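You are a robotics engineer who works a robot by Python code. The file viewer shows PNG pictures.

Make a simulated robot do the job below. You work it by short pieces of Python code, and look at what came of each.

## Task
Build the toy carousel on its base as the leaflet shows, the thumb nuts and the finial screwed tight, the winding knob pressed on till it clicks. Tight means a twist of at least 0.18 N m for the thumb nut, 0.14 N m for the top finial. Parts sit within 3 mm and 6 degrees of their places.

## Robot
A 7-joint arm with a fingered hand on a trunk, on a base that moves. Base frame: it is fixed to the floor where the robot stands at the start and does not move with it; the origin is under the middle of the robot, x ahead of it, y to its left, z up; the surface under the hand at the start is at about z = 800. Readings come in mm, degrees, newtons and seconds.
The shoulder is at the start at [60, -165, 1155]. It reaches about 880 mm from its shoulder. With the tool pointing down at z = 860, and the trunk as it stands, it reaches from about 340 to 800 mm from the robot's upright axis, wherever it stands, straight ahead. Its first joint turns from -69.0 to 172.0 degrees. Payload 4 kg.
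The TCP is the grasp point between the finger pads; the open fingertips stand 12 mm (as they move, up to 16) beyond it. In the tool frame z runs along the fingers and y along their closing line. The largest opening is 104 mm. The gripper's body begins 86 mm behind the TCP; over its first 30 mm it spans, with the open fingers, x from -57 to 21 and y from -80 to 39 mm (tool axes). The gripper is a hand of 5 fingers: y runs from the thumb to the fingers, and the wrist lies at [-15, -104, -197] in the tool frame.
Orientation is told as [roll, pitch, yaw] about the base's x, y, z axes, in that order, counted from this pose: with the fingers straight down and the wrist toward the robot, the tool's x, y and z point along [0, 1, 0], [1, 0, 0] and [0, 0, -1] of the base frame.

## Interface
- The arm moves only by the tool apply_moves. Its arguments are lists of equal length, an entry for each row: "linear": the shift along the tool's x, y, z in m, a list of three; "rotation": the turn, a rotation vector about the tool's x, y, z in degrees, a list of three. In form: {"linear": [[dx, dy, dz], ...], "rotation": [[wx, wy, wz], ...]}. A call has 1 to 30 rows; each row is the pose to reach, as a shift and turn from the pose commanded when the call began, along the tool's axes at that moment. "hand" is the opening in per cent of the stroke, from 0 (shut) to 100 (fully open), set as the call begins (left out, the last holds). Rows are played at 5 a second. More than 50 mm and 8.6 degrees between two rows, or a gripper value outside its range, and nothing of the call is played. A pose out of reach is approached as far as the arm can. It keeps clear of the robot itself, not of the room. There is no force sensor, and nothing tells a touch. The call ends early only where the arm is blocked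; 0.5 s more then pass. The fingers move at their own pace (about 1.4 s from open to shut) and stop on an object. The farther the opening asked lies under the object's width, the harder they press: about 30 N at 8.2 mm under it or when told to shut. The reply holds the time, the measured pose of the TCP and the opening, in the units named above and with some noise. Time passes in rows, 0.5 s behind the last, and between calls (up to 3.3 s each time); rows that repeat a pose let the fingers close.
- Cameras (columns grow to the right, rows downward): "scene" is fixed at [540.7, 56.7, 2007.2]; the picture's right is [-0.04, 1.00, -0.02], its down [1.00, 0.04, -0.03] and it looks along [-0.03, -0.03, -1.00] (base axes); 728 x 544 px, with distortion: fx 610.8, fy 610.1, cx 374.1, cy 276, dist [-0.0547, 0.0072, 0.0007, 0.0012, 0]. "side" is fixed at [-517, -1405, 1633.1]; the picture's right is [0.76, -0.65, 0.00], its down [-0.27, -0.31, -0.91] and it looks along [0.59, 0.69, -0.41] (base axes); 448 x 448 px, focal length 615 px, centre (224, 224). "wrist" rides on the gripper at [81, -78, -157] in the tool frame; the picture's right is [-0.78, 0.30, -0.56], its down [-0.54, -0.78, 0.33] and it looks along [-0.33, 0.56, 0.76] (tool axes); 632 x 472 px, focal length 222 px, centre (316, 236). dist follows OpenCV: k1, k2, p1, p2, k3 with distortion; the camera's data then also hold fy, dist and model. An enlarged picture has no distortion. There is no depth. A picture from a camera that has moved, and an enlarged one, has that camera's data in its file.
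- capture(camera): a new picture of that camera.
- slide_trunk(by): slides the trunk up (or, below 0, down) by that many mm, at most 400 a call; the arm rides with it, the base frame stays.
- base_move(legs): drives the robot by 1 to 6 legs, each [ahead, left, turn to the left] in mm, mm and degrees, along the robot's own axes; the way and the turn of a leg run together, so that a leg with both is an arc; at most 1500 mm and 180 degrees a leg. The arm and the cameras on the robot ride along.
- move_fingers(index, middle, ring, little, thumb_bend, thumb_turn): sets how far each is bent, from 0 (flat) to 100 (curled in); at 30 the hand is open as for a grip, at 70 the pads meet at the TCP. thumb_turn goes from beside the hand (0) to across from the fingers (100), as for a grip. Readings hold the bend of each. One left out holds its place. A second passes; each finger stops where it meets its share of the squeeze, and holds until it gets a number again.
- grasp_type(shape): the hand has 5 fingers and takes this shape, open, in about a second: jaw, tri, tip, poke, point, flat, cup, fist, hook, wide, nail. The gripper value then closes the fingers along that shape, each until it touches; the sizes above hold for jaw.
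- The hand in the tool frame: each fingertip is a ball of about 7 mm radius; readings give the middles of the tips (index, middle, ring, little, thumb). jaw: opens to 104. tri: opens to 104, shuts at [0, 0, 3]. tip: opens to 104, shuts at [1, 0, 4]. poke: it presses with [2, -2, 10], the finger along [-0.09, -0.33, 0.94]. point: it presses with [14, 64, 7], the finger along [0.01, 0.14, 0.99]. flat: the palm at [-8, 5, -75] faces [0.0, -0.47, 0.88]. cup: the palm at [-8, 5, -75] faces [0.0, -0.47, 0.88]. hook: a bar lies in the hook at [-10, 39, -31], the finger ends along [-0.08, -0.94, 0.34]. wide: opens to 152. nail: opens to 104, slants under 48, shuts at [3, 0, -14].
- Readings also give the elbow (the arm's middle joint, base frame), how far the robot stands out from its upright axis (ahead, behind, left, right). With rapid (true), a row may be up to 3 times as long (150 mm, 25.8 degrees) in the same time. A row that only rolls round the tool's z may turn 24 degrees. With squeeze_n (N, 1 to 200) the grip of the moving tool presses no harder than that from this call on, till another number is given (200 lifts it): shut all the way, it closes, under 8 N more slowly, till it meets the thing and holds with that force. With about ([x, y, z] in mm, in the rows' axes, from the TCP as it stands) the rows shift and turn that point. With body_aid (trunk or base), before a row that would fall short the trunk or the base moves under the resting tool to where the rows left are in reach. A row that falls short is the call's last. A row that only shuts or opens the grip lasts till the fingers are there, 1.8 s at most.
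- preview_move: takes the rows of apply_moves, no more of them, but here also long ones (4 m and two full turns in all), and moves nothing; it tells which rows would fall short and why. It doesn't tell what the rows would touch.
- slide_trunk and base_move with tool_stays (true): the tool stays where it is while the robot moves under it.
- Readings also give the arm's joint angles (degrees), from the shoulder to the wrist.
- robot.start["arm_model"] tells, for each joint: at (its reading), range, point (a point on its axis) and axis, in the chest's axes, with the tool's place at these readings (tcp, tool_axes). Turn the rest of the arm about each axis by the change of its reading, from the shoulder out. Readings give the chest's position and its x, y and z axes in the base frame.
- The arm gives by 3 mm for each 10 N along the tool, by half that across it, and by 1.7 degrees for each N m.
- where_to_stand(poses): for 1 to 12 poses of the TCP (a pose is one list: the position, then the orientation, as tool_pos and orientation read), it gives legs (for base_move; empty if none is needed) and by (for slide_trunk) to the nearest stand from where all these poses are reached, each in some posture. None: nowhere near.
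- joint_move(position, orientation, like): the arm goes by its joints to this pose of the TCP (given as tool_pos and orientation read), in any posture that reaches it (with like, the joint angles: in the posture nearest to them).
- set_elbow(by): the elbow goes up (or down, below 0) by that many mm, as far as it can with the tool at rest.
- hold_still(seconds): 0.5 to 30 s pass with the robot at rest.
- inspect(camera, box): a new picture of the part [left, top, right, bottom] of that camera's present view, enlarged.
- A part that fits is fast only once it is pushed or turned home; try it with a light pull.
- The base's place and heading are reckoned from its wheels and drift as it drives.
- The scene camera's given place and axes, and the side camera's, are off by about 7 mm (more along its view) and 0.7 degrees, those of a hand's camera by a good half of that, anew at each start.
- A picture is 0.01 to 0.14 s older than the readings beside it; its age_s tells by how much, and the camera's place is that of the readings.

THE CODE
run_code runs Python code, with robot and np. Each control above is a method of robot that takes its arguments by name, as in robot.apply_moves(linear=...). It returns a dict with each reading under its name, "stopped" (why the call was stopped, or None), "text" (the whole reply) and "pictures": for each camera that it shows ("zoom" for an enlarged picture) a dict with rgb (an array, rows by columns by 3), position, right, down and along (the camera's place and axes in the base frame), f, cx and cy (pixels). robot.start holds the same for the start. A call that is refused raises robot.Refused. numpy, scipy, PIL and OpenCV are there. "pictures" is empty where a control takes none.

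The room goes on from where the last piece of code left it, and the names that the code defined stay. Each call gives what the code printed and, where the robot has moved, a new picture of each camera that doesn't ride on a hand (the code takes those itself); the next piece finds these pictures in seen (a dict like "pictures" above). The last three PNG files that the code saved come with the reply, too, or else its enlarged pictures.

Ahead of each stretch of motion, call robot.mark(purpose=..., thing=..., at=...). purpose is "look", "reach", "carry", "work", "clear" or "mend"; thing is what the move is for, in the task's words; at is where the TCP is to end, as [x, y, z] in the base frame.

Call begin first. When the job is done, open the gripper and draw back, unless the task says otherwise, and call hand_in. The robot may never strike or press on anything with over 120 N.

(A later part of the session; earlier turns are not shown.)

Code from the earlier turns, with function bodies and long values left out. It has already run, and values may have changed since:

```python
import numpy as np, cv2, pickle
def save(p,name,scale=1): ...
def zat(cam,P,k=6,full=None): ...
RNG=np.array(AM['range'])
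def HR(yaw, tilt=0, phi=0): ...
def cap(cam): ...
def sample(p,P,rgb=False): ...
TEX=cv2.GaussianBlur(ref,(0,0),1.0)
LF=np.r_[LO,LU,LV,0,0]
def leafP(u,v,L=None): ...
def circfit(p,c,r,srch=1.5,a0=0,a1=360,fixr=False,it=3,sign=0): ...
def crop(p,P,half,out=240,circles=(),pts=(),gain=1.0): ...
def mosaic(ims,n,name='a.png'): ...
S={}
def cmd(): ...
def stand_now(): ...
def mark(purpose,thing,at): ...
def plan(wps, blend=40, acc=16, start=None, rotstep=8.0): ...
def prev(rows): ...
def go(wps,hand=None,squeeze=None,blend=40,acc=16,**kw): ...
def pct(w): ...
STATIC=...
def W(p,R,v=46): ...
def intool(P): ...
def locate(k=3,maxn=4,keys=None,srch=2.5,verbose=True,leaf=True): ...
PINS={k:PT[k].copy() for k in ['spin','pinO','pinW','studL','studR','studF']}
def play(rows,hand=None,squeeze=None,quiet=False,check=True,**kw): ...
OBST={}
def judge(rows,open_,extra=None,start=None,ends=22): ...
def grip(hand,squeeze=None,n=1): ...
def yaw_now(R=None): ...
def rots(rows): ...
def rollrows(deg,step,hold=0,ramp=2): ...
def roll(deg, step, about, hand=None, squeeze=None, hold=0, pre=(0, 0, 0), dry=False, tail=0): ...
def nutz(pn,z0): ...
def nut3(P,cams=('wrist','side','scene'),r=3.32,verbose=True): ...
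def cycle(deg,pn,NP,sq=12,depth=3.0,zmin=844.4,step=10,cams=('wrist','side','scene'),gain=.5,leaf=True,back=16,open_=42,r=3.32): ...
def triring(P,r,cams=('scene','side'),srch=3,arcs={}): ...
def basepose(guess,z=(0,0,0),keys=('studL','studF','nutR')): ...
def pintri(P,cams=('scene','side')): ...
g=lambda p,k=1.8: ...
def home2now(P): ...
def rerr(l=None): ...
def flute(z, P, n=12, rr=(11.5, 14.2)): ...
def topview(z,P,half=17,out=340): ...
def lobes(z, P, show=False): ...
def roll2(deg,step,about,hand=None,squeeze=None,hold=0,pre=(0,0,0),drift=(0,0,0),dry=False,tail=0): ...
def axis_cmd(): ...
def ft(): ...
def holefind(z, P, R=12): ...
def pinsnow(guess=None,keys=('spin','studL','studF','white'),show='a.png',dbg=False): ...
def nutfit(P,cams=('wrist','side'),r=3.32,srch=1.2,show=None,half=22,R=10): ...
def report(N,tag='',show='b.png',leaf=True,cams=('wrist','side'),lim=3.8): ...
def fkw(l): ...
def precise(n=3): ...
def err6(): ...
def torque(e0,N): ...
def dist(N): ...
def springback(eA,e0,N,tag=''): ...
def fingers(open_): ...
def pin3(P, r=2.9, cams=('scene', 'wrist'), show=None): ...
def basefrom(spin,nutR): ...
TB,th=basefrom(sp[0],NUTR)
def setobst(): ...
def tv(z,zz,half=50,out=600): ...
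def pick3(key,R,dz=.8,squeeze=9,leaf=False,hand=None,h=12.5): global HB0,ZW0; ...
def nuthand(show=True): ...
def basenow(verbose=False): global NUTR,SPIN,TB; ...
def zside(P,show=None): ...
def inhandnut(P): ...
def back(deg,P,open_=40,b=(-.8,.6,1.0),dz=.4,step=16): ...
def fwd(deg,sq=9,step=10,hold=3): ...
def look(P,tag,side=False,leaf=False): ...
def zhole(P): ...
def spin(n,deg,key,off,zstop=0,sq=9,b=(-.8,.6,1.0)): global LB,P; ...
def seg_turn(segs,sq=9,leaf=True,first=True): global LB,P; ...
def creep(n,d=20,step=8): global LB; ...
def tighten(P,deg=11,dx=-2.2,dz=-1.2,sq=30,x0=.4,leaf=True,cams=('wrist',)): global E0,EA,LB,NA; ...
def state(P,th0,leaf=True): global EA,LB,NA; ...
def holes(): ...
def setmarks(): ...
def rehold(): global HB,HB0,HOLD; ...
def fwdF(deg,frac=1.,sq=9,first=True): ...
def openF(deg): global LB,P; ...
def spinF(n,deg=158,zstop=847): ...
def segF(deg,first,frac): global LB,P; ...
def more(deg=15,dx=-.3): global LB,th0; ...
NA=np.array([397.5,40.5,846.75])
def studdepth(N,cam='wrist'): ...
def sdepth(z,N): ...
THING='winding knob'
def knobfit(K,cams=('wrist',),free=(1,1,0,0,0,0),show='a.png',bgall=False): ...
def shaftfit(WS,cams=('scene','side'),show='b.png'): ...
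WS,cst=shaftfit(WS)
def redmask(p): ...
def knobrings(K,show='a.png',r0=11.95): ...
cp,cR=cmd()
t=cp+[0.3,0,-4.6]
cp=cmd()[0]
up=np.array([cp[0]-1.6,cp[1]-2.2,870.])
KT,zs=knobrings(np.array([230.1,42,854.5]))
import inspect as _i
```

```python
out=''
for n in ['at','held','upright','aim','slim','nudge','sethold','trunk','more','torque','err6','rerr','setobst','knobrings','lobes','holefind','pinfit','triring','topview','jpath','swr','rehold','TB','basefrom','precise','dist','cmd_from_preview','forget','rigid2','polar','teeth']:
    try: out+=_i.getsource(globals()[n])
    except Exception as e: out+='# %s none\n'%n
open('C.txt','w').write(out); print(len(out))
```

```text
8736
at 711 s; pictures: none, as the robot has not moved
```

View /workdir/runs/start0/C.txt

```text
     1	def at(P,R,pin=None): return np.asarray(P,float)-R@(PIN if pin is None else pin)
     2	def held(H=None): tp,tR=tool(); return tp+tR@(HOLD if H is None else H)
     3	def upright(R,ax=None):
     4	    a=R@(AXT if ax is None else ax); v=np.cross(a,[0,0,1.]); return Rot.from_rotvec(v).as_matrix()@R
     5	def aim(Pbot,R=None,H=None,v=10):
     6	    R=upright(tool()[1] if R is None else R); return W(np.asarray(Pbot)-R@(HB if H is None else H),R,v)
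     7	def slim(pin,depth,v=3):
     8	    ws=[aim(pin+[0,0,1.5],v=v),aim(pin+[0,0,-depth],v=v)]; return ws
     9	def nudge(d,dz,th=0,v=3,thing=None,pivot=None,purpose='carry'):
    10	    cp,cR=cmd(); pv=(held() if pivot is None else pivot)-tool()[0]; R=Rz(th)@cR; p=cp+pv-Rz(th)@pv+[d[0],d[1],dz]
    11	    if thing: mark(purpose,thing,p)
    12	    first=p-[0,0,dz*.55]
    13	    go([(first,R,v),(p,R,v)] if abs(dz)>4 else [(p,R,v)],blend=1.5,quiet=True)
    14	def sethold(top,h,ax=(0,0,1.)):
    15	    global HOLD,HB,AXT
    16	    HOLD=intool(top); AXT=tool()[1].T@np.array(ax,float); HB=HOLD-AXT*h
    17	def trunk(by,**kw):
    18	    r=robot.slide_trunk(by=by,**kw); S['m']=(np.array(r['tool_pos'],float),ori2R(r['orientation'])); S['r']={k:v for k,v in r.items() if k!='pictures'}
    19	    p,R=S['cmd']; S['cmd']=(p+([0,0,0] if kw.get('tool_stays') else [0,0,by]),R); pc=cmd_from_preview(); print('cmd check',(pc-S['cmd'][0]).round(1)); took(r); return r
    20	def more(deg=15,dx=-.3):
    21	    global LB,th0
    22	    z,c,q=inhandnut(NA); LB=lobes(z,c)[0]; th0=S['th']; R=cmd()[1]; roll2(deg,5,intool(NA)[:2],drift=R@np.array([dx,0,0])); F,T=state(P,th0); z,c,q=inhandnut(NA); adv=(LB-lobes(z,c)[0]+S['th']-th0+5)%30-5; print('   err',*rerr()); return adv,F,T
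    23	def torque(e0,N):
    24	    tp,tR=tool(); e=err6(); d=e-e0; F=d[:3]/[.15,.15,.3]; r=(N-tp)/1000; Tn=d[5]/1.72-(r[0]*F[1]-r[1]*F[0])
    25	    print('   load F(tool)',(tR.T@F).round(1),'T tcp %.3f'%(d[5]/1.72),'T nut %.3f'%Tn,'bend',S['r']['bend']); return F,Tn
    26	def err6():
    27	    tp,tR=tool(); cp,cR=cmd(); return np.r_[tp-cp,np.degrees(Rot.from_matrix(tR@cR.T).as_rotvec())]
    28	def rerr(l=None):
    29	    l=l or LOG[-1]; tp,tR=l['true']; cp,cR=toworld(*l['cmd']); return (tp-cp).round(1),np.degrees(Rot.from_matrix(tR@cR.T).as_rotvec()).round(2)
    30	def setobst():
    31	    OBST.update(spin=(TB(PINS['spin']),3),studL=(TB(PINS['studL']),3),studF=(TB(PINS['studF']),3),studR=(TB(np.r_[PINS['studR'][:2],846.7]),13.3),white=(TB(np.array([230.5,36.1,847.3])),5))
    32	def knobrings(K,show='a.png',r0=11.95):
    33	    zs=[zat('wrist',K-[0,0,6],5),zat('side',K-[0,0,8],6)]; F=[circfit(z,K,r0,.9,fixr=True,it=4) for z in zs]; top=tri([(z,proj(z,f[0])) for z,f in zip(zs,F)]); miss=max(np.linalg.norm(np.cross(top-campose(z)[0],ray(z,proj(z,f[0]))[1])) for z,f in zip(zs,F))
    34	    t,_=campose(zs[1]); a=np.degrees(np.arctan2(*(t-K)[1::-1])); b=circfit(zs[1],top-[0,0,15.4],14.35,1.2,a0=a-80,a1=a+80,fixr=True,it=4); aw=camaz(K); bw=circfit(zs[0],top-[0,0,15.4],14.35,1.2,a0=aw-65,a1=aw+20,fixr=True,it=4)
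    35	    print('top',top.round(2),[round(f[2],2) for f in F],round(miss,2),'bottom by side',(b[0]-top).round(1),round(b[2],2),'by wrist',(bw[0]-top).round(1),round(bw[2],2))
    36	    if show: mosaic([crop(z,top-[0,0,10],25,500,circles=[(top,r0),(top-[0,0,15.4],14.35)],gain=1.4) for z in zs],2,show)
    37	    return top,zs
    38	def lobes(z,P,show=False):
    39	    # phase (deg mod 30, ccw from +x) of the 12 lobes, from the top face's edge where it is free of fingers
    40	    a=np.radians(np.arange(0,360,1.)); s=np.linspace(10.8,14.4,73); Q=P+s[None,:,None]*np.stack([np.cos(a),np.sin(a),0*a],1)[:,None,:]
    41	    im=cv2.GaussianBlur(sample(z,Q,True).astype(np.float32),(0,0),1.0); h=cv2.cvtColor(im.astype(np.uint8),cv2.COLOR_RGB2HSV).astype(int)
    42	    yel=(h[...,0]>15)&(h[...,0]<35)&(h[...,1]>110)
    43	    g=np.linalg.norm(np.gradient(im,axis=1),axis=2); j=g[:,12:62].argmax(1)+12; r=s[j]; ok=yel[:,:18].all(1)&(r>12.0)&(r<13.7)
    44	    A=np.c_[np.ones(360),np.cos(a),np.sin(a),np.cos(12*a),np.sin(12*a)]; w=ok*1.
    45	    for it in range(6):
    46	        x=np.linalg.solve(A.T@(w[:,None]*A)+np.diag([0,3,3,0,0.])+1e-6*np.eye(5),A.T@(w*r)); e=r-A@x; w=ok/(1+(e/.15)**2)
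    47	    return round(float(np.degrees(np.arctan2(x[4],x[3]))/12%30),1),round(float(np.hypot(x[3],x[4])),2),int(w.sum())
    48	def holefind(z,P,R=12):
    49	    # coarse search for the nut's hole: the non-yellow/dark blob inside the yellow top
    50	    g=np.arange(-R,R+.01,.25); best=None; a=np.radians(np.arange(0,360,15.)); D=np.stack([np.cos(a),np.sin(a),0*a],1)
    51	    X,Y=np.meshgrid(g,g,indexing='ij'); Q=np.stack([P[0]+X,P[1]+Y,0*X+P[2]],-1).reshape(-1,1,3)
    52	    o=sample(z,Q+D*4.2,True).astype(float); i=sample(z,Q+D*2.6,True).astype(float)
    53	    yo=o[...,0]+o[...,1]-2*o[...,2]; yi=i[...,0]+i[...,1]-2*i[...,2]; sc=np.sort(np.clip(yo-yi,-20,60),1)[:,:20].mean(1)
    54	    k=sc.argmax(); return Q[k,0],sc[k]
    55	def pinfit(p,P,r=3.0,dz=1.4,srch=1.5,span=115):
    56	    t,R=campose(p); d=P-t; a=np.degrees(np.arctan2(d[1],d[0])); q=dict(p); f=p['rgb'].astype(np.float32)+5
    57	    g=(f[...,1]/f.max(2)*255).clip(0,255).astype(np.uint8); q['rgb']=np.dstack([g,g,g])
    58	    c,rr,ql=circfit(q,P-[0,0,dz],r,srch,a0=a-span,a1=a+span,fixr=True,it=4,sign=-1); return c+[0,0,dz],ql
    59	def triring(P,r,cams=('scene','side'),srch=3,arcs={}):
    60	    P=np.array(P,float); ps=[zat(c,P,6) for c in cams]
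    61	    for it in range(3):
    62	        fit=[circfit(p,P,r,srch if it==0 else 1.3,fixr=True,it=4,**arcs.get(p['cam'],{})) for p in ps]; P=tri([(p,proj(p,f[0])) for p,f in zip(ps,fit)])
    63	    return P,[round(f[2],2) for f in fit],ps
    64	def topview(z,P,half=17,out=340):
    65	    g=np.linspace(-half,half,out); X,Y=np.meshgrid(g,g,indexing='ij'); Q=np.stack([P[0]+X,P[1]+Y,0*X+P[2]],-1)
    66	    im=sample(z,Q,True); return (255*(im/255.)**(1/1.5)).astype(np.uint8)
    67	def jpath(q0,q1,st,open_=50,extra=None,n=25):
    68	    w=(1e9,''); lo=1e9; T=[]
    69	    for s in np.linspace(0,1,n):
    70	        q=q0+(q1-q0)*s; t,R,P,A=fk(q); t=fromchest(st,t); R=Rz(st[2])@R; X=np.vstack([spheres(t,R,open_,extra),armspheres(st,q)]); d=obst_d(X); k=min(d,key=d.get); T.append(t)
    71	        if d[k]<w[0]: w=(round(d[k]),k)
    72	        lo=min(lo,(X[:,2]-X[:,3]).min())
    73	    return w,round(lo),np.array(T)[[n//4,n//2,3*n//4]].round(0).tolist()
    74	def swr(st,p,R):
    75	    pc,Rc_=tochest(st,p,R); ok=[]
    76	    for sw in range(20,150,10):
    77	        s=aik(pc,Rc_,sw)
    78	        if s and margin(s[0])[[0,1,2,5]].min()>6 and s[0][3]<138 and s[0][3]>25:
    79	            P=fk(s[0])[2]
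    80	            if P[3][2]+st[3]>930 and (P[5][0]>170 or P[5][1]<-170): ok.append(sw)
    81	    return ok
    82	def rehold():
    83	    global HOLD,HB,HB0
    84	    Q,q,miss,zs=nutfit(held(),R=4); d=Q-held(); print('top',Q.round(2),q,miss,'shift',d.round(2))
    85	    if miss>=0 and miss<.5: dd=tool()[1].T@d; HOLD=HOLD+dd; HB=HB+dd; HB0=HB0+dd
    86	    return zs
    87	    return (lambda P:np.r_[np.asarray(spin)[:2]+Rz(th)[:2,:2]@(np.asarray(P)[:2]-PINS['spin'][:2]),P[2]]),th
    88	def basefrom(spin,nutR):
    89	    a=PINS['studR'][:2]-PINS['spin'][:2]; b=np.asarray(nutR)[:2]-np.asarray(spin)[:2]; th=np.degrees(np.arctan2(a[0]*b[1]-a[1]*b[0],a@b))
    90	    return (lambda P:np.r_[np.asarray(spin)[:2]+Rz(th)[:2,:2]@(np.asarray(P)[:2]-PINS['spin'][:2]),P[2]]),th
    91	def precise(n=3):
    92	    out=[]
    93	    for i in range(n):
    94	        S['w']=cap('wrist'); CUR['view']+=1; S['w']=cap('wrist'); LOG.append(dict(LOG[-1],view=CUR['view'],cam=light(S['w']))); locate(verbose=False,maxn=6)
    95	        tp,tR=tool(); cp,cR=cmd(); out.append(np.r_[tp-cp,np.degrees(Rot.from_matrix(tR@cR.T).as_rotvec())])
    96	    out=np.array(out); print('pose err',out.mean(0).round(3),'sd',out.std(0).round(3)); return out.mean(0)
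    97	def dist(N): it=intool(N)[:2]; return [float(np.linalg.norm(np.array(f[:2])-it).round(1)) for f in ft()]
    98	def cmd_from_preview():
    99	    t=robot.preview_move(linear=[[0,0,0]],rotation=[[0,0,0]])['text']; F=np.array(eval(t[t.index('[['):t.index(']]')+2])); p,R=S['m']
   100	    return p+(F-(np.array(S['r']['fingertips'])@R.T+p)).mean(0)
   101	def forget(k):
   102	    old=k+'_old%d'%CUR['view']
   103	    OBS[:]=[((old,)+tuple(o[1:])) if o[0]==k else o for o in OBS]; PT[old]=PT[k].copy(); STATIC.pop(k,None)
   104	def rigid2(A,B):
   105	    A=np.asarray(A)[:,:2];B=np.asarray(B)[:,:2]; a=A-A.mean(0); b=B-B.mean(0); th=np.degrees(np.arctan2((a[:,0]*b[:,1]-a[:,1]*b[:,0]).sum(),(a*b).sum())); Rm=Rz(th)[:2,:2]; t=B.mean(0)-Rm@A.mean(0); return th,t,A@Rm.T+t-B
   106	def polar(p,c,mask,r0,r1,R=np.eye(3)):
   107	    a=np.radians(np.arange(720)/2); rr=np.arange(r0,r1,.1); P=c+np.stack([rr[None]*np.cos(a)[:,None],rr[None]*np.sin(a)[:,None],0*rr[None]*a[:,None]],-1)@R.T
   108	    uv=(proj(p,P)-.5).astype(np.float32); return r0+cv2.remap(mask.astype(np.float32),uv[...,0],uv[...,1],cv2.INTER_LINEAR).sum(1)*.1
   109	def teeth(prof,sel=slice(None)):
   110	    a=np.radians(np.arange(720)/2)[sel]; q=prof[sel]-prof[sel].mean(); F=[np.sum(q*np.exp(1j*n*a)) for n in range(8,45)]; n=int(np.argmax(np.abs(F)))+8
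   111	    return n,round(np.degrees(np.angle(F[n-8]))/n,1),np.percentile(prof[sel],[10,97]).round(1),round(float(np.mean(prof[sel]>np.percentile(prof[sel],[10,97]).mean())),2)
   112	
```

```python
cp,cR=cmd(); p1=cp+cR@np.array([0,2.3,0]); E0=err6(); print(E0.round(2))
mark('work','winding knob',[p1[0],p1[1],850])
rows=[(cp+(p1-cp)*s,cR) for s in (.4,.8,1)]+plan([(np.r_[p1[:2],850.],cR,4)],start=(p1,cR),acc=4)
play(rows,hand=2,squeeze=10); locate(); print(ft(),S['r']['bend']); e=err6()-E0; print('force',(e[:3]/[.15,.15,.3]).round(1))
top,zs=knobrings(KT)
```

```text
[-1.73  1.43  1.59 -0.08  0.05 -0.31]
t 714.9 p [230.   44.1 864.3] err [-1.5  3.8 14.3] [-0.2 -0.5  0. ] w 1.8 q [42, 80, -94, 133, 4, -68, 109] 
loc n 241 0 rms 0.14 sd [0.2 0.2 0.2] true-cmd [-0.4  2.9 14.1] [-0.2 -0.4 -0.1] true-cam [-0.3 -1.1  0.8] true-read [ 1.1 -0.9 -0.2]
[[8.9, 9.3, 4.0], [-9.6, 5.4, 2.0], [-1.2, -11.6, 3.1]] [68.0, 71.0, 95.0, 96.0, 69.0, 100.0]
force [ 8.7  9.8 41.7]
top [230.38  41.2  854.52] [0.58, 0.44] 0.22 bottom by side [ -1.2  -1.3 -15.4] 0.64 by wrist [ -0.1   0.9 -15.4] 0.48
at 715 s; pictures: scene, side, a.png
```

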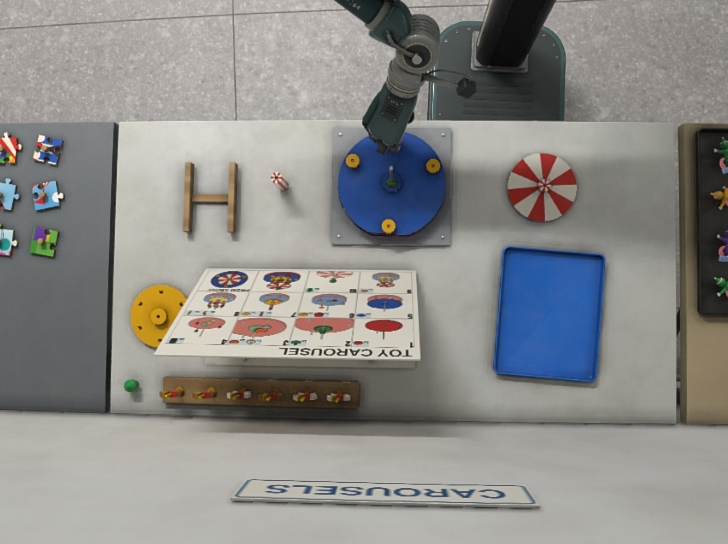

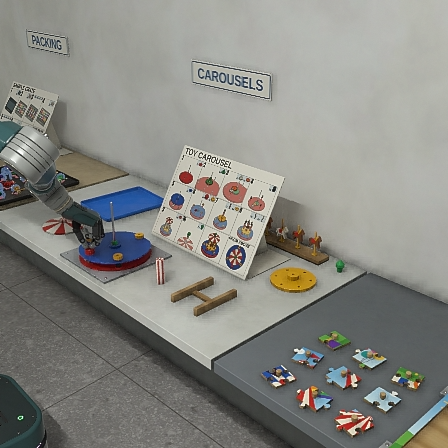

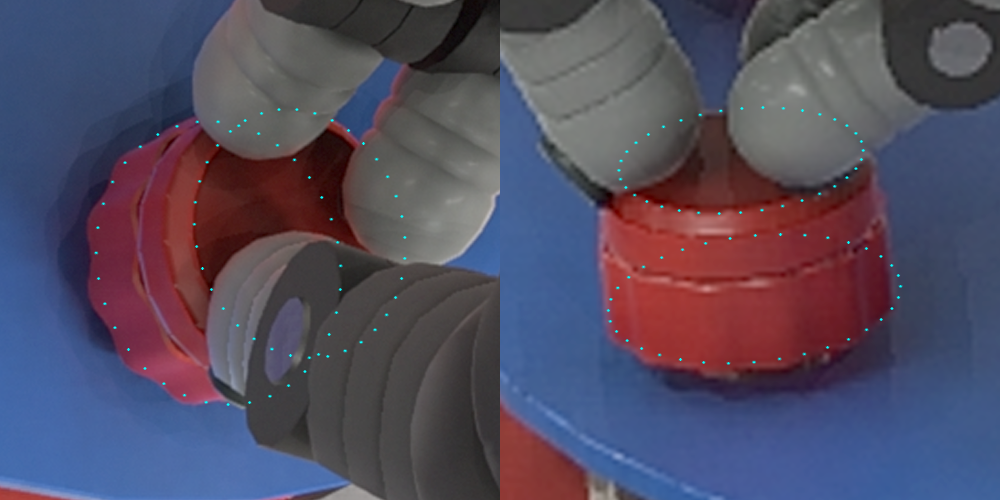

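```python
KT=np.array([230.35,41.4,854.6]); S['model']='tri'; print({k:(np.round(v[0],1).tolist(),v[1]) for k,v in OBST.items()})
basenow(True)
P=TB(np.r_[PINS['studL'][:2],846.5]); z=zat('wrist',P,5); c,sc=holefind(z,P,7); c,_,q=circfit(z,c,3.32,1,fixr=True,it=3); print(P,c,q)
P=c.copy(); OBST['knob']=(KT,14.5); OBST.pop('studL',None)
R=HR(44); S['bias']=(np.array([-1.0,1.0,1.3]),np.eye(3)); g_=W(P+[0,0,14],R)
cp,cR=cmd(); rows=plan([(cp+[0,0,26],cR,12),((cp+g_[0])/2*[1,1,0]+[-4,0,886],HR(8),30),(g_[0]+[0,0,12],R,25),(g_[0],R,8)],blend=[10,40,8],acc=12)
print(len(rows),judge(rows[3:],36,start=rows[2],ends=0),prev(rows))
```

```text
{'spin': ([311.1, 40.8, 973.7], 3), 'col': ([319.4, -177.3, 873.0], 11), 'roof': ([318, 345, 826], 68), 'dhub': ([311.1, 39.5, 842.0], 18), 'green': ([311.1, 39.5, 851.5], 9.6), 'stand': ([355, -320, 823], 90), 'studR': ([274.0, -36.9, 846.7], 13.3), 'studL': ([276.0, 119.2, 846.5], 13.3), 'deck': ([311.1, 39.5, 833.6], 104), 'studF': ([397.1, 39.6, 846.5], 13.3)}
base [274.  -36.7 846.6] 0.56 [310.8  40.8 973.7] 0.84 turn -3.0 True
[275.41 119.21 846.5 ] [276.   119.22 846.5 ] 0.9777777777777777
13 ((7.1, 'spin'), 299, 375, np.float64(96.60027539158224)) every row is in reach
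at 715 s; pictures: scene, side, 3870_zoom.png, 3871_zoom.png, 3873_zoom.png
```

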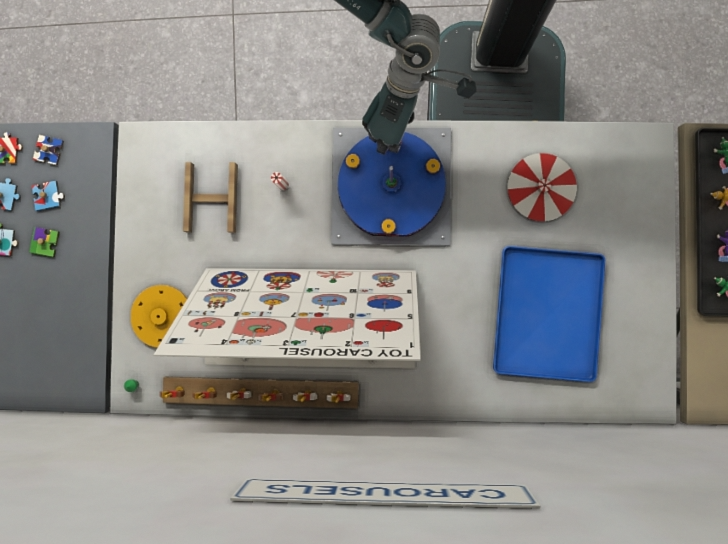

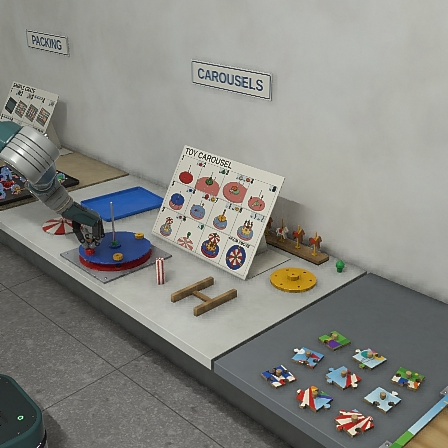

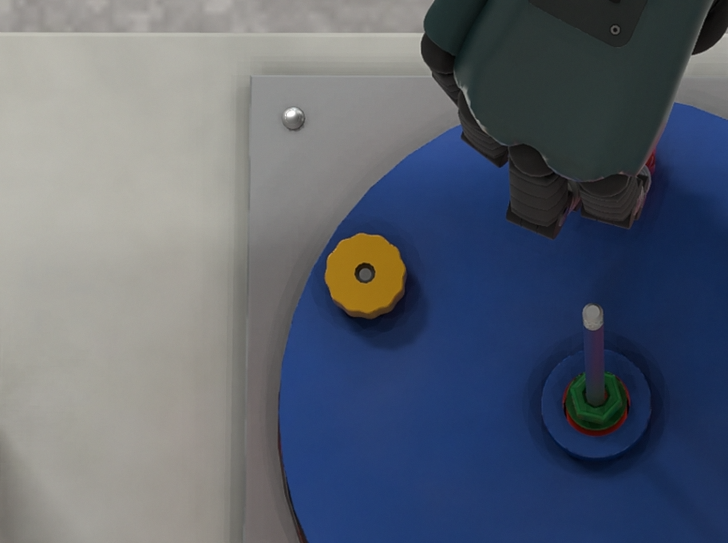

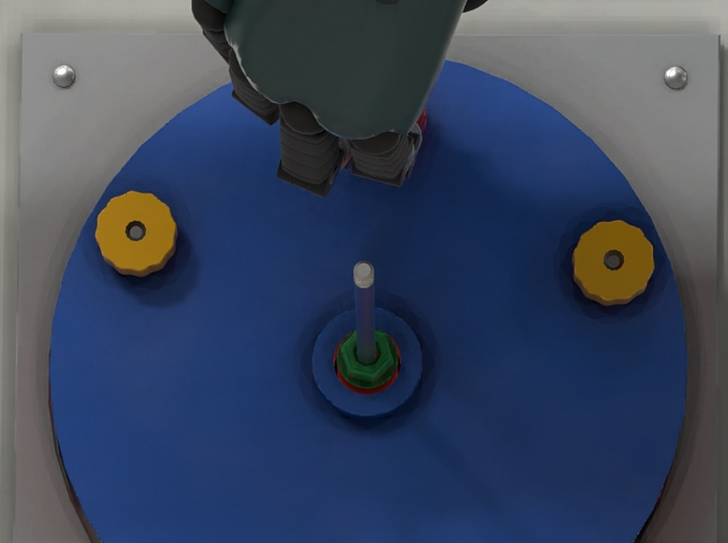

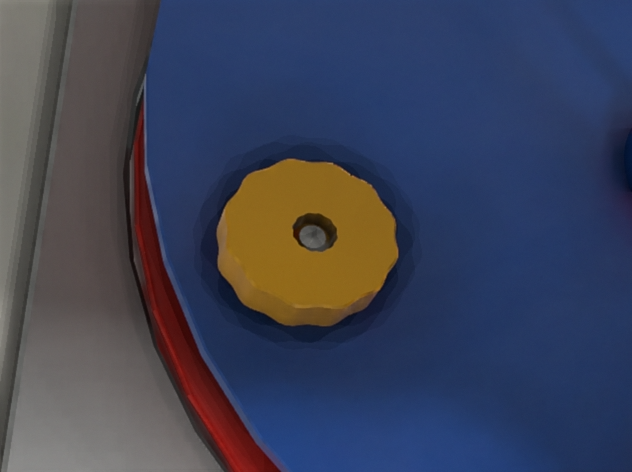

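```python
rows=plan([(cp+[0,0,26],cR,12),((cp+g_[0])/2*[1,1,0]+[-14,10,886],HR(8),30),(g_[0]+[0,0,12],R,25),(g_[0],R,8)],blend=[10,40,8],acc=12)
rows+= [rows[-1]]
print(len(rows),judge(rows[3:],36,start=rows[2],ends=0))
THING='thumb nut'; mark('reach',THING,g_[0])
play(rows[:3],quiet=True); play(rows[3:],hand=pct(36)); locate()
Q,q,miss,zs=nutfit(P,R=5,show='a.png'); print(Q,q,miss,intool(Q).round(1),lobes(zs[0],Q),S['r']['elbow'])
top,zs=knobrings(KT,show='b.png')
```

```text
14 ((14.1, 'deck'), 295, 375, np.float64(100.00652829374289))
t 718.8 p [276.  118.4 859.8] err [-1.   0.2  0.6] [-0.   0.1 -0.4] w 33.1 q [55, 78, -98, 120, 46, -23, 19] 
loc n 7 0 rms 0.47 sd [0.7 0.6 0.7] true-cmd [-1.4  0.5  1.3] [-0.   0.1 -0.4] true-cam [-0.3 -0.1 -0.4] true-read [-0.4  0.3  0.8]
[275.43 119.04 846.5 ] [1.0, 0.55] -1 [ 0.3  0.1 14. ] (23.6, 0.29, 233) [32.7, -164.4, 1231.7]
top [230.12  41.38 854.86] [0.81, 0.47] 0.07 bottom by side [ -0.6  -1.4 -15.4] 0.49 by wrist [ -0.7   0.4 -15.4] 0.38
at 719 s; pictures: scene, side, a.png, b.png
```

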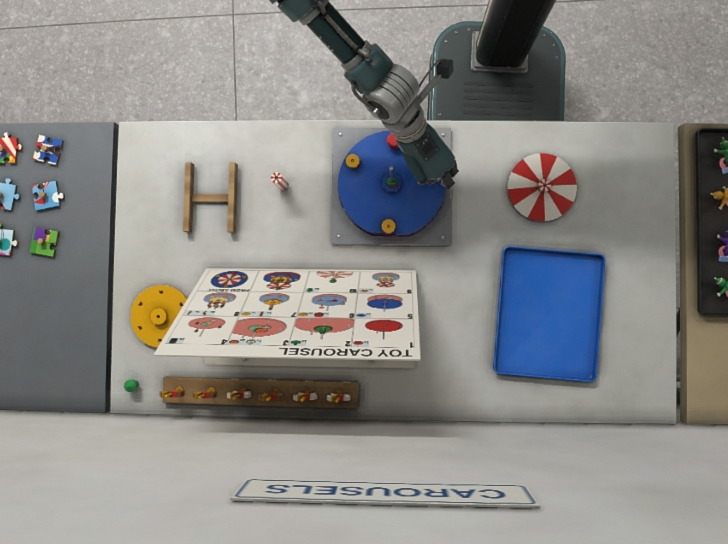

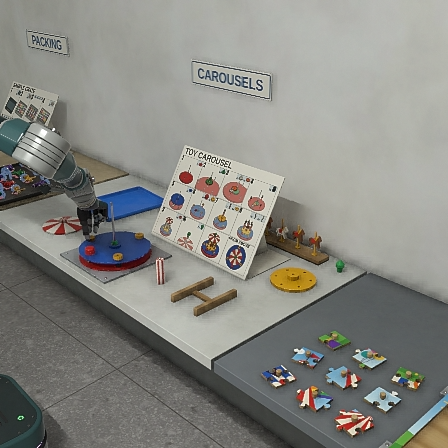

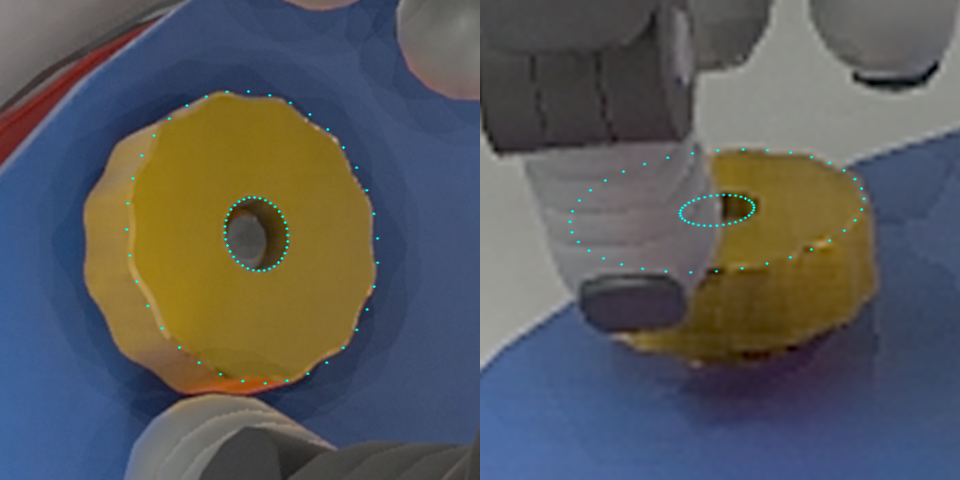

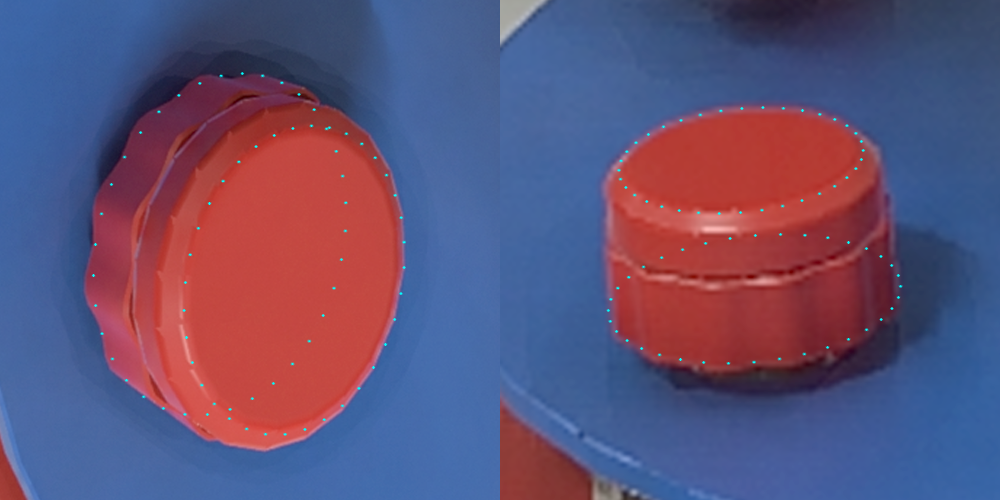

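```python
P=Q.copy(); cp,cR=cmd(); p=cp+[0,0,-14.2]; mark('reach',THING,p); go([(p,cR,7)],acc=5,hand=pct(33),quiet=True); locate()
z,c,q=inhandnut(P); print(intool(c).round(1),q,lobes(z,c))
if abs(intool(c)[0])<2 and -2.5<intool(c)[2]<1.5:
    F,T=tighten(P,deg=16,dx=-1.2,dz=-.6,sq=22,x0=0)
```

```text
loc n 10 0 rms 0.14 sd [0.6 0.6 0.7] true-cmd [1.1 0.9 0.9] [-0.1 -0.  -0.5] true-cam [0.1 0.  0.5] true-read [-1.  -1.   0.3]
[ 1.5 -1.4 -0.6] 1.0 (23.1, 0.28, 189)
pre [-1.9 -0.1  0.7]
yaw 28 nut [275.8 117.6 846.5] 1.0 in tool [-0.8 -0.2 -0.9] lobes (23.3, 0.24, 149) advance 0.0 base -2.7 [[10.2, 11.2, 3.9], [-8.7, 13.8, 4.2], [-4.0, -16.0, 2.3]] [15.8, 16.0, 16.2]
   load F(tool) [ 5.  -7.5  1.3] T tcp 0.257 T nut 0.264 bend [68.0, 65.0, 100.0, 100.0, 63.0, 100.0]
at 723 s; pictures: scene, side, a.png
```

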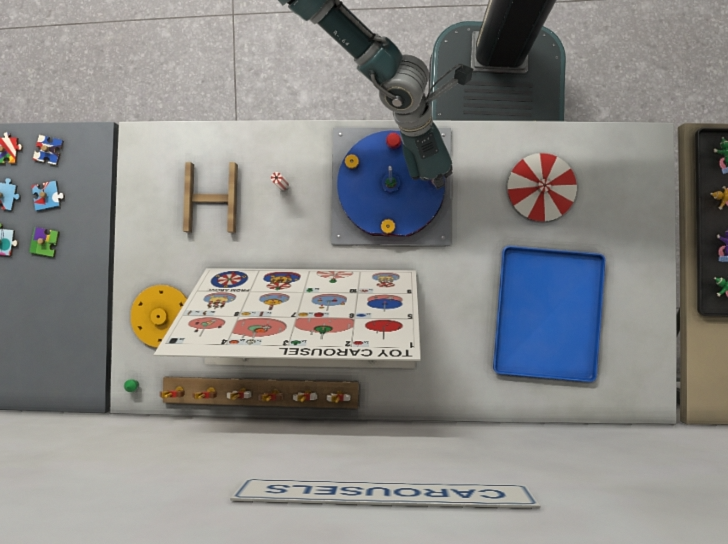

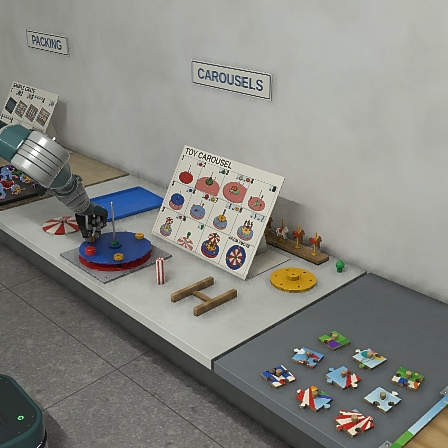

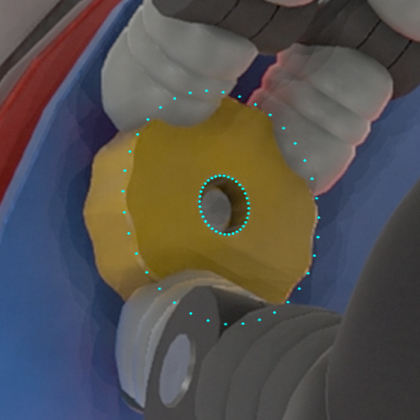

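```python
adv,F,T=more(6,-.3)
```

```text
yaw 22 nut [276.4 117.3 846.5] 1.0 in tool [-2.1  0.3  0.1] lobes (22.8, 0.26, 146) advance 0.3 base -2.9 [[8.2, 11.3, 2.8], [-8.7, 14.9, 4.2], [-4.7, -15.3, 2.4]] [15.1, 16.0, 15.8]
   load F(tool) [12.3 -8.6 -1.8] T tcp 0.533 T nut 0.548 bend [68.0, 64.0, 100.0, 100.0, 64.0, 100.0]
   err [-0.8  2.1  1.4] [-0.26 -0.13  0.46]
at 724 s; pictures: scene, side, a.png
```

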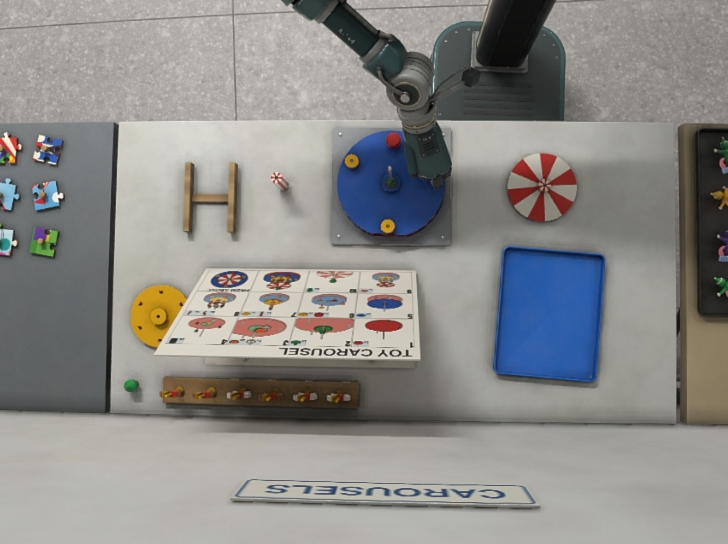

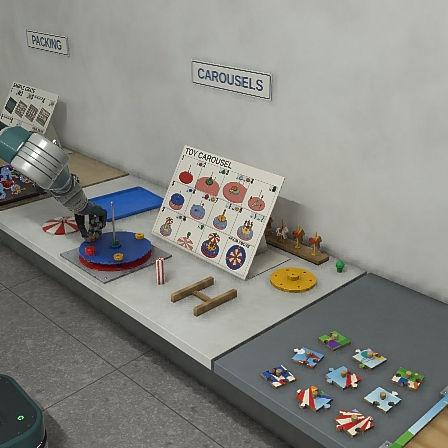

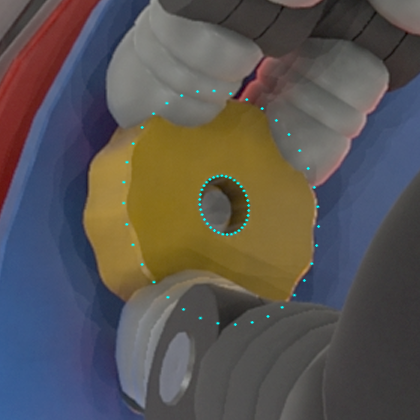

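```python
eA=err6(); mark('clear',THING,cmd()[0]); grip(pct(38)); locate(); print(springback(eA,err6(),NA))
z,c,q=inhandnut(P); print(c,intool(c).round(1),q,lobes(z,c)); basenow(True)
```

```text
t 725.7 p [275.5 118.3 846. ] err [-0.5  1.3  0.9] [-0.1 -0.  -0.2] w 39.2 q [41, 75, -88, 124, 14, -37, 62] 
loc n 94 0 rms 0.36 sd [0.2 0.3 0.4] true-cmd [-0.7  1.5  1.8] [-0.2 -0.1 -0.1] true-cam [-0.4 -0.7  0.2] true-read [-0.2  0.2  0.9]
 spring back: F [-0.5  4.  -1.1] torque on the nut 0.328
0.3277470982201736
[276.17 117.92 846.5 ] [-0.9  0.5  0.4] 1.0 (23.2, 0.28, 232)
base [274.3 -38.2 846.6] 0.6 [311.   39.4 973.7] 0.89 turn -2.9 True
at 726 s; pictures: scene, side, 3951_zoom.png, 3953_zoom.png, 3954_zoom.png
```

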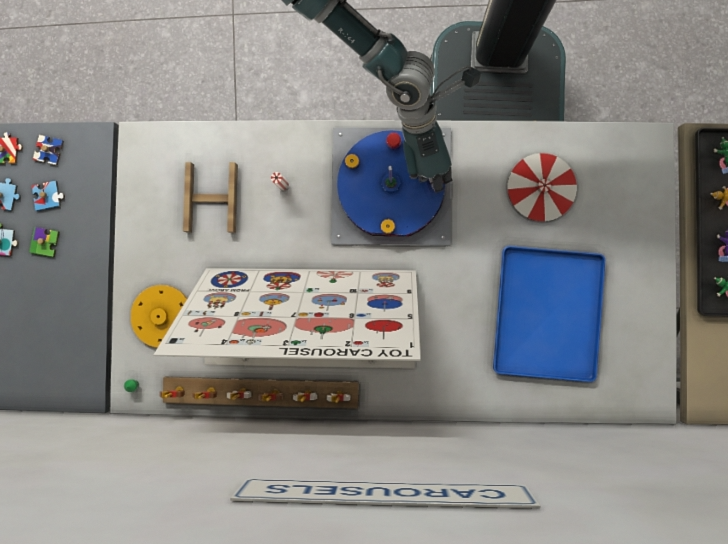

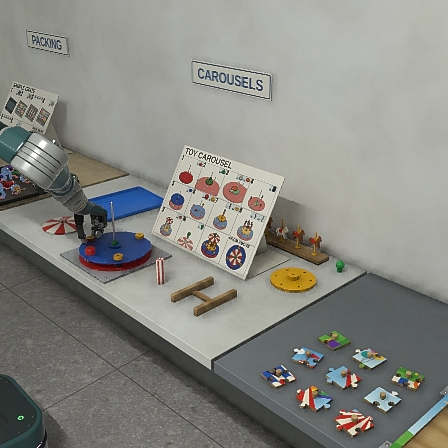

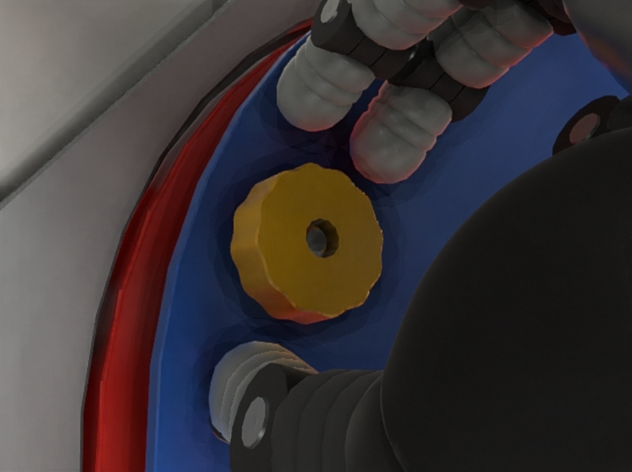

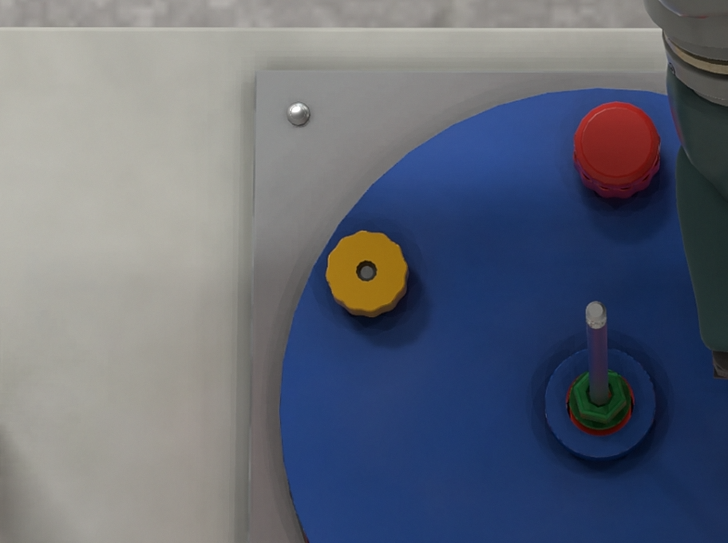

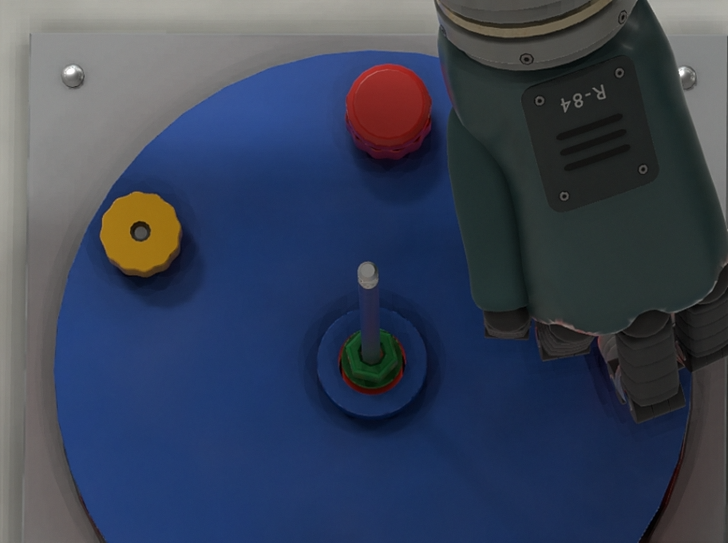

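```python
def leafview(cam,u0,u1,v0,v1,k,st=.12):
    U,V=np.meshgrid(np.arange(u0,u1,st),np.arange(v0,v1,st)); Pw=leafP(U,V); z=zat(cam,leafP((u0+u1)/2,(v0+v1)/2),k); return sample(z,Pw,True)
print(TEX.shape, LF)
save((TEX).clip(0,255).astype(np.uint8),'c.png')
f=cap('wrist'); save(f,'a.png',1.5)
ims=[leafview('scene',u,u+105,v,v+90,6,.2) for u,v in((208,115),(313,115),(208,205),(313,205))]
mosaic(ims,2,'b.png')
```

```text
(756, 1052) [ 627.8   102.19 1066.61    0.04   -0.99   -0.     -0.5    -0.03   -0.86   -0.19    0.31]
at 726 s; pictures: c.png, a.png, b.png
```

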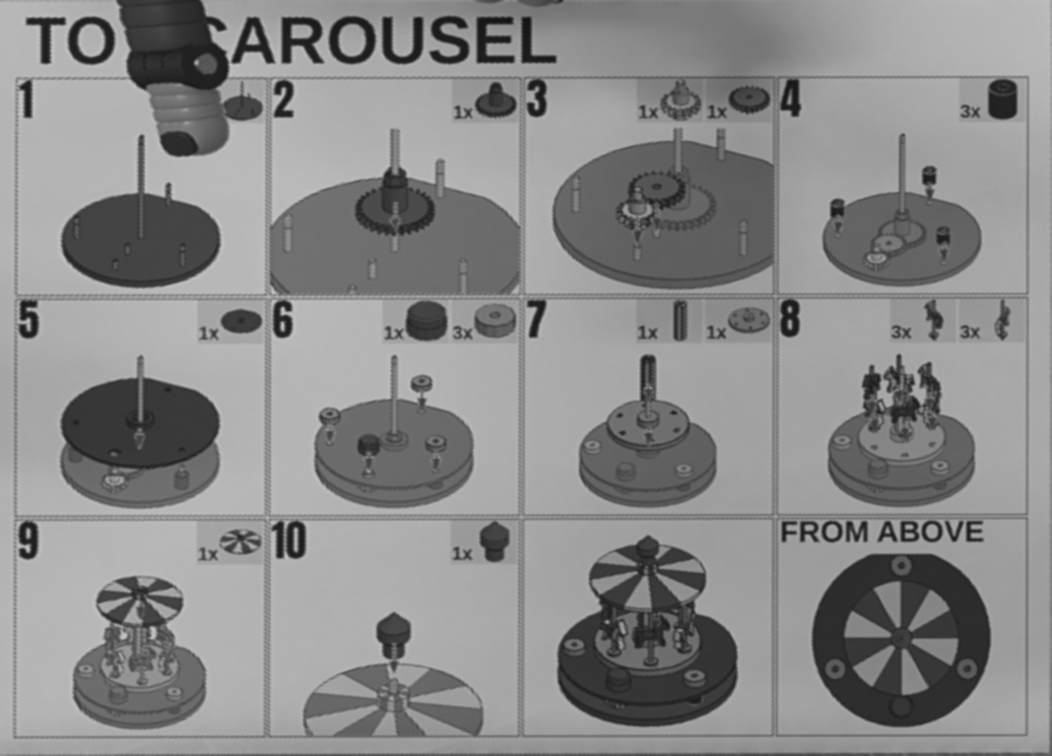

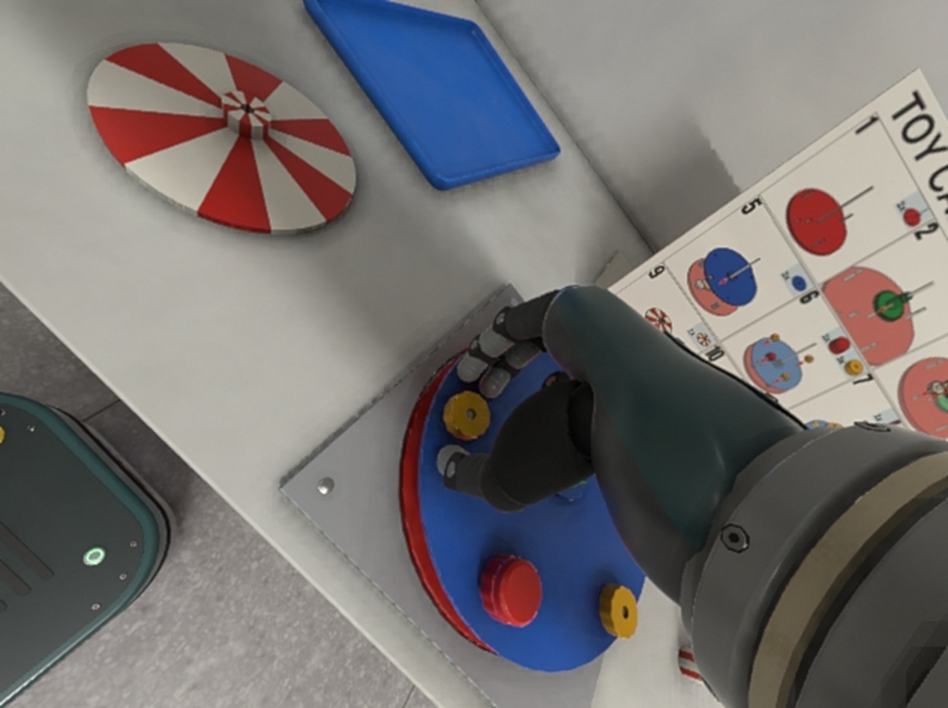

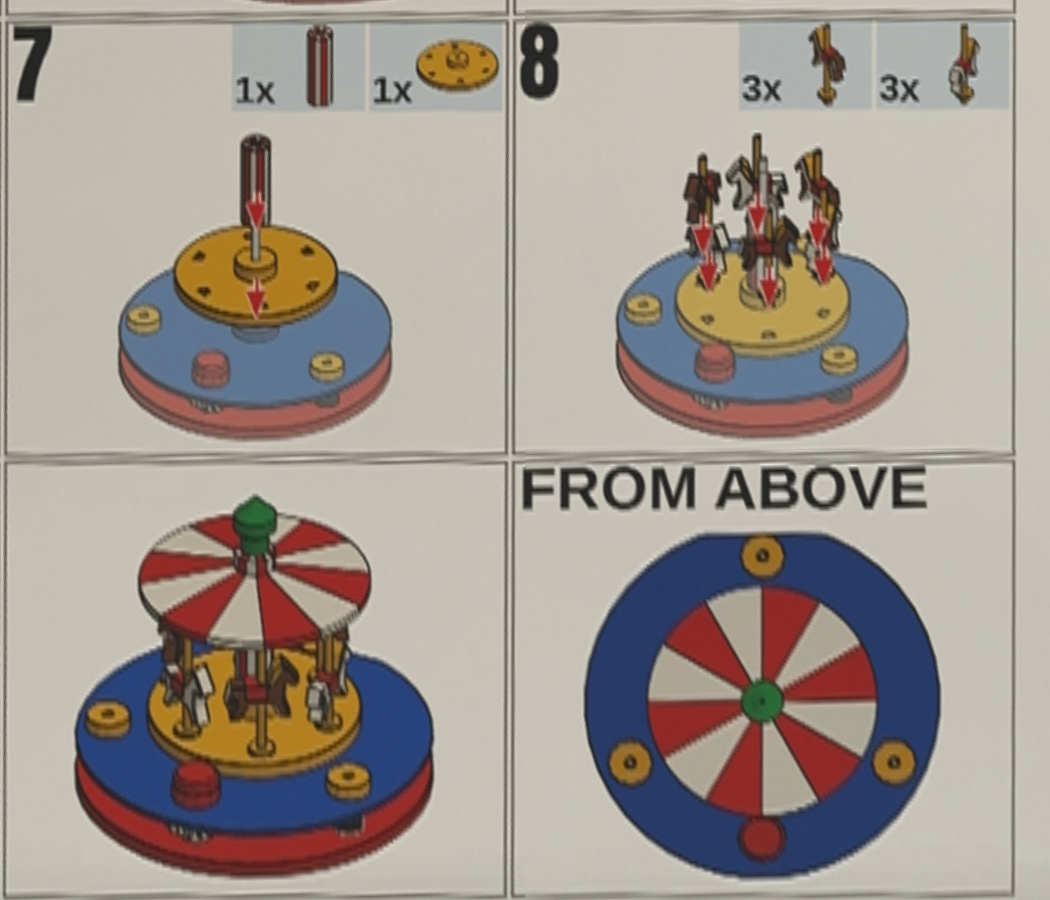

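```python
print({k:v for k,v in S['r'].items() if k not in('text',)}); print(RNG.tolist()); print(stand_now())
save(zat('side',[660,-300,870],4),'a.png',2.2)
save(zat('scene',[738,-280,850],6),'b.png',1.5)
save(zat('scene',[597,-409,815],6),'c.png',1.5)
```

```text
{'stopped': None, 't': 725.7, 'tool_pos': [277.8, 113.6, 846.1], 'orientation': [-0.1, 0.0, 21.5], 'grip_width': 39.2, 'shape': 'tri', 'bend': [55.0, 56.0, 96.0, 97.0, 54.0, 100.0], 'fingertips': [[9.7, 26.2, 3.9], [-8.3, 26.7, 3.4], [-25.5, -6.9, -55.7], [-36.5, -8.5, -63.0], [-1.1, -26.2, 2.9]], 'joint angles': [41.2, 75.2, -87.7, 123.7, 13.9, -36.8, 62.4], 'elbow': [27.8, -162.7, 1208.8], "joints allow a turn about the tool's z of": [120.0, -20.0], 'trunk travel left (down, up)': [-782.0, 128.0], 'robot x, y, heading': [-103.8, 323.8, 0.1], 'stands out': [446.0, 240.0, 240.0, 561.0], 'chest position': [-102.8, 322.2, 1287.1], 'chest axes': [[1.0, 0.0021, -0.0013], [-0.002, 1.0, 0.0034], [0.0013, -0.0034, 1.0]]}
[[-66.0, 170.0], [-23.0, 147.0], [-147.0, 147.0], [2.0, 144.0], [-164.0, 164.0], [-115.0, 115.0], [-172.0, 172.0]]
(np.float64(-106.14914197286834), np.float64(325.2156274719651), np.float64(0.42502728549869384), np.float64(1286.8466125703262))
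at 726 s; pictures: a.png, b.png, c.png
```

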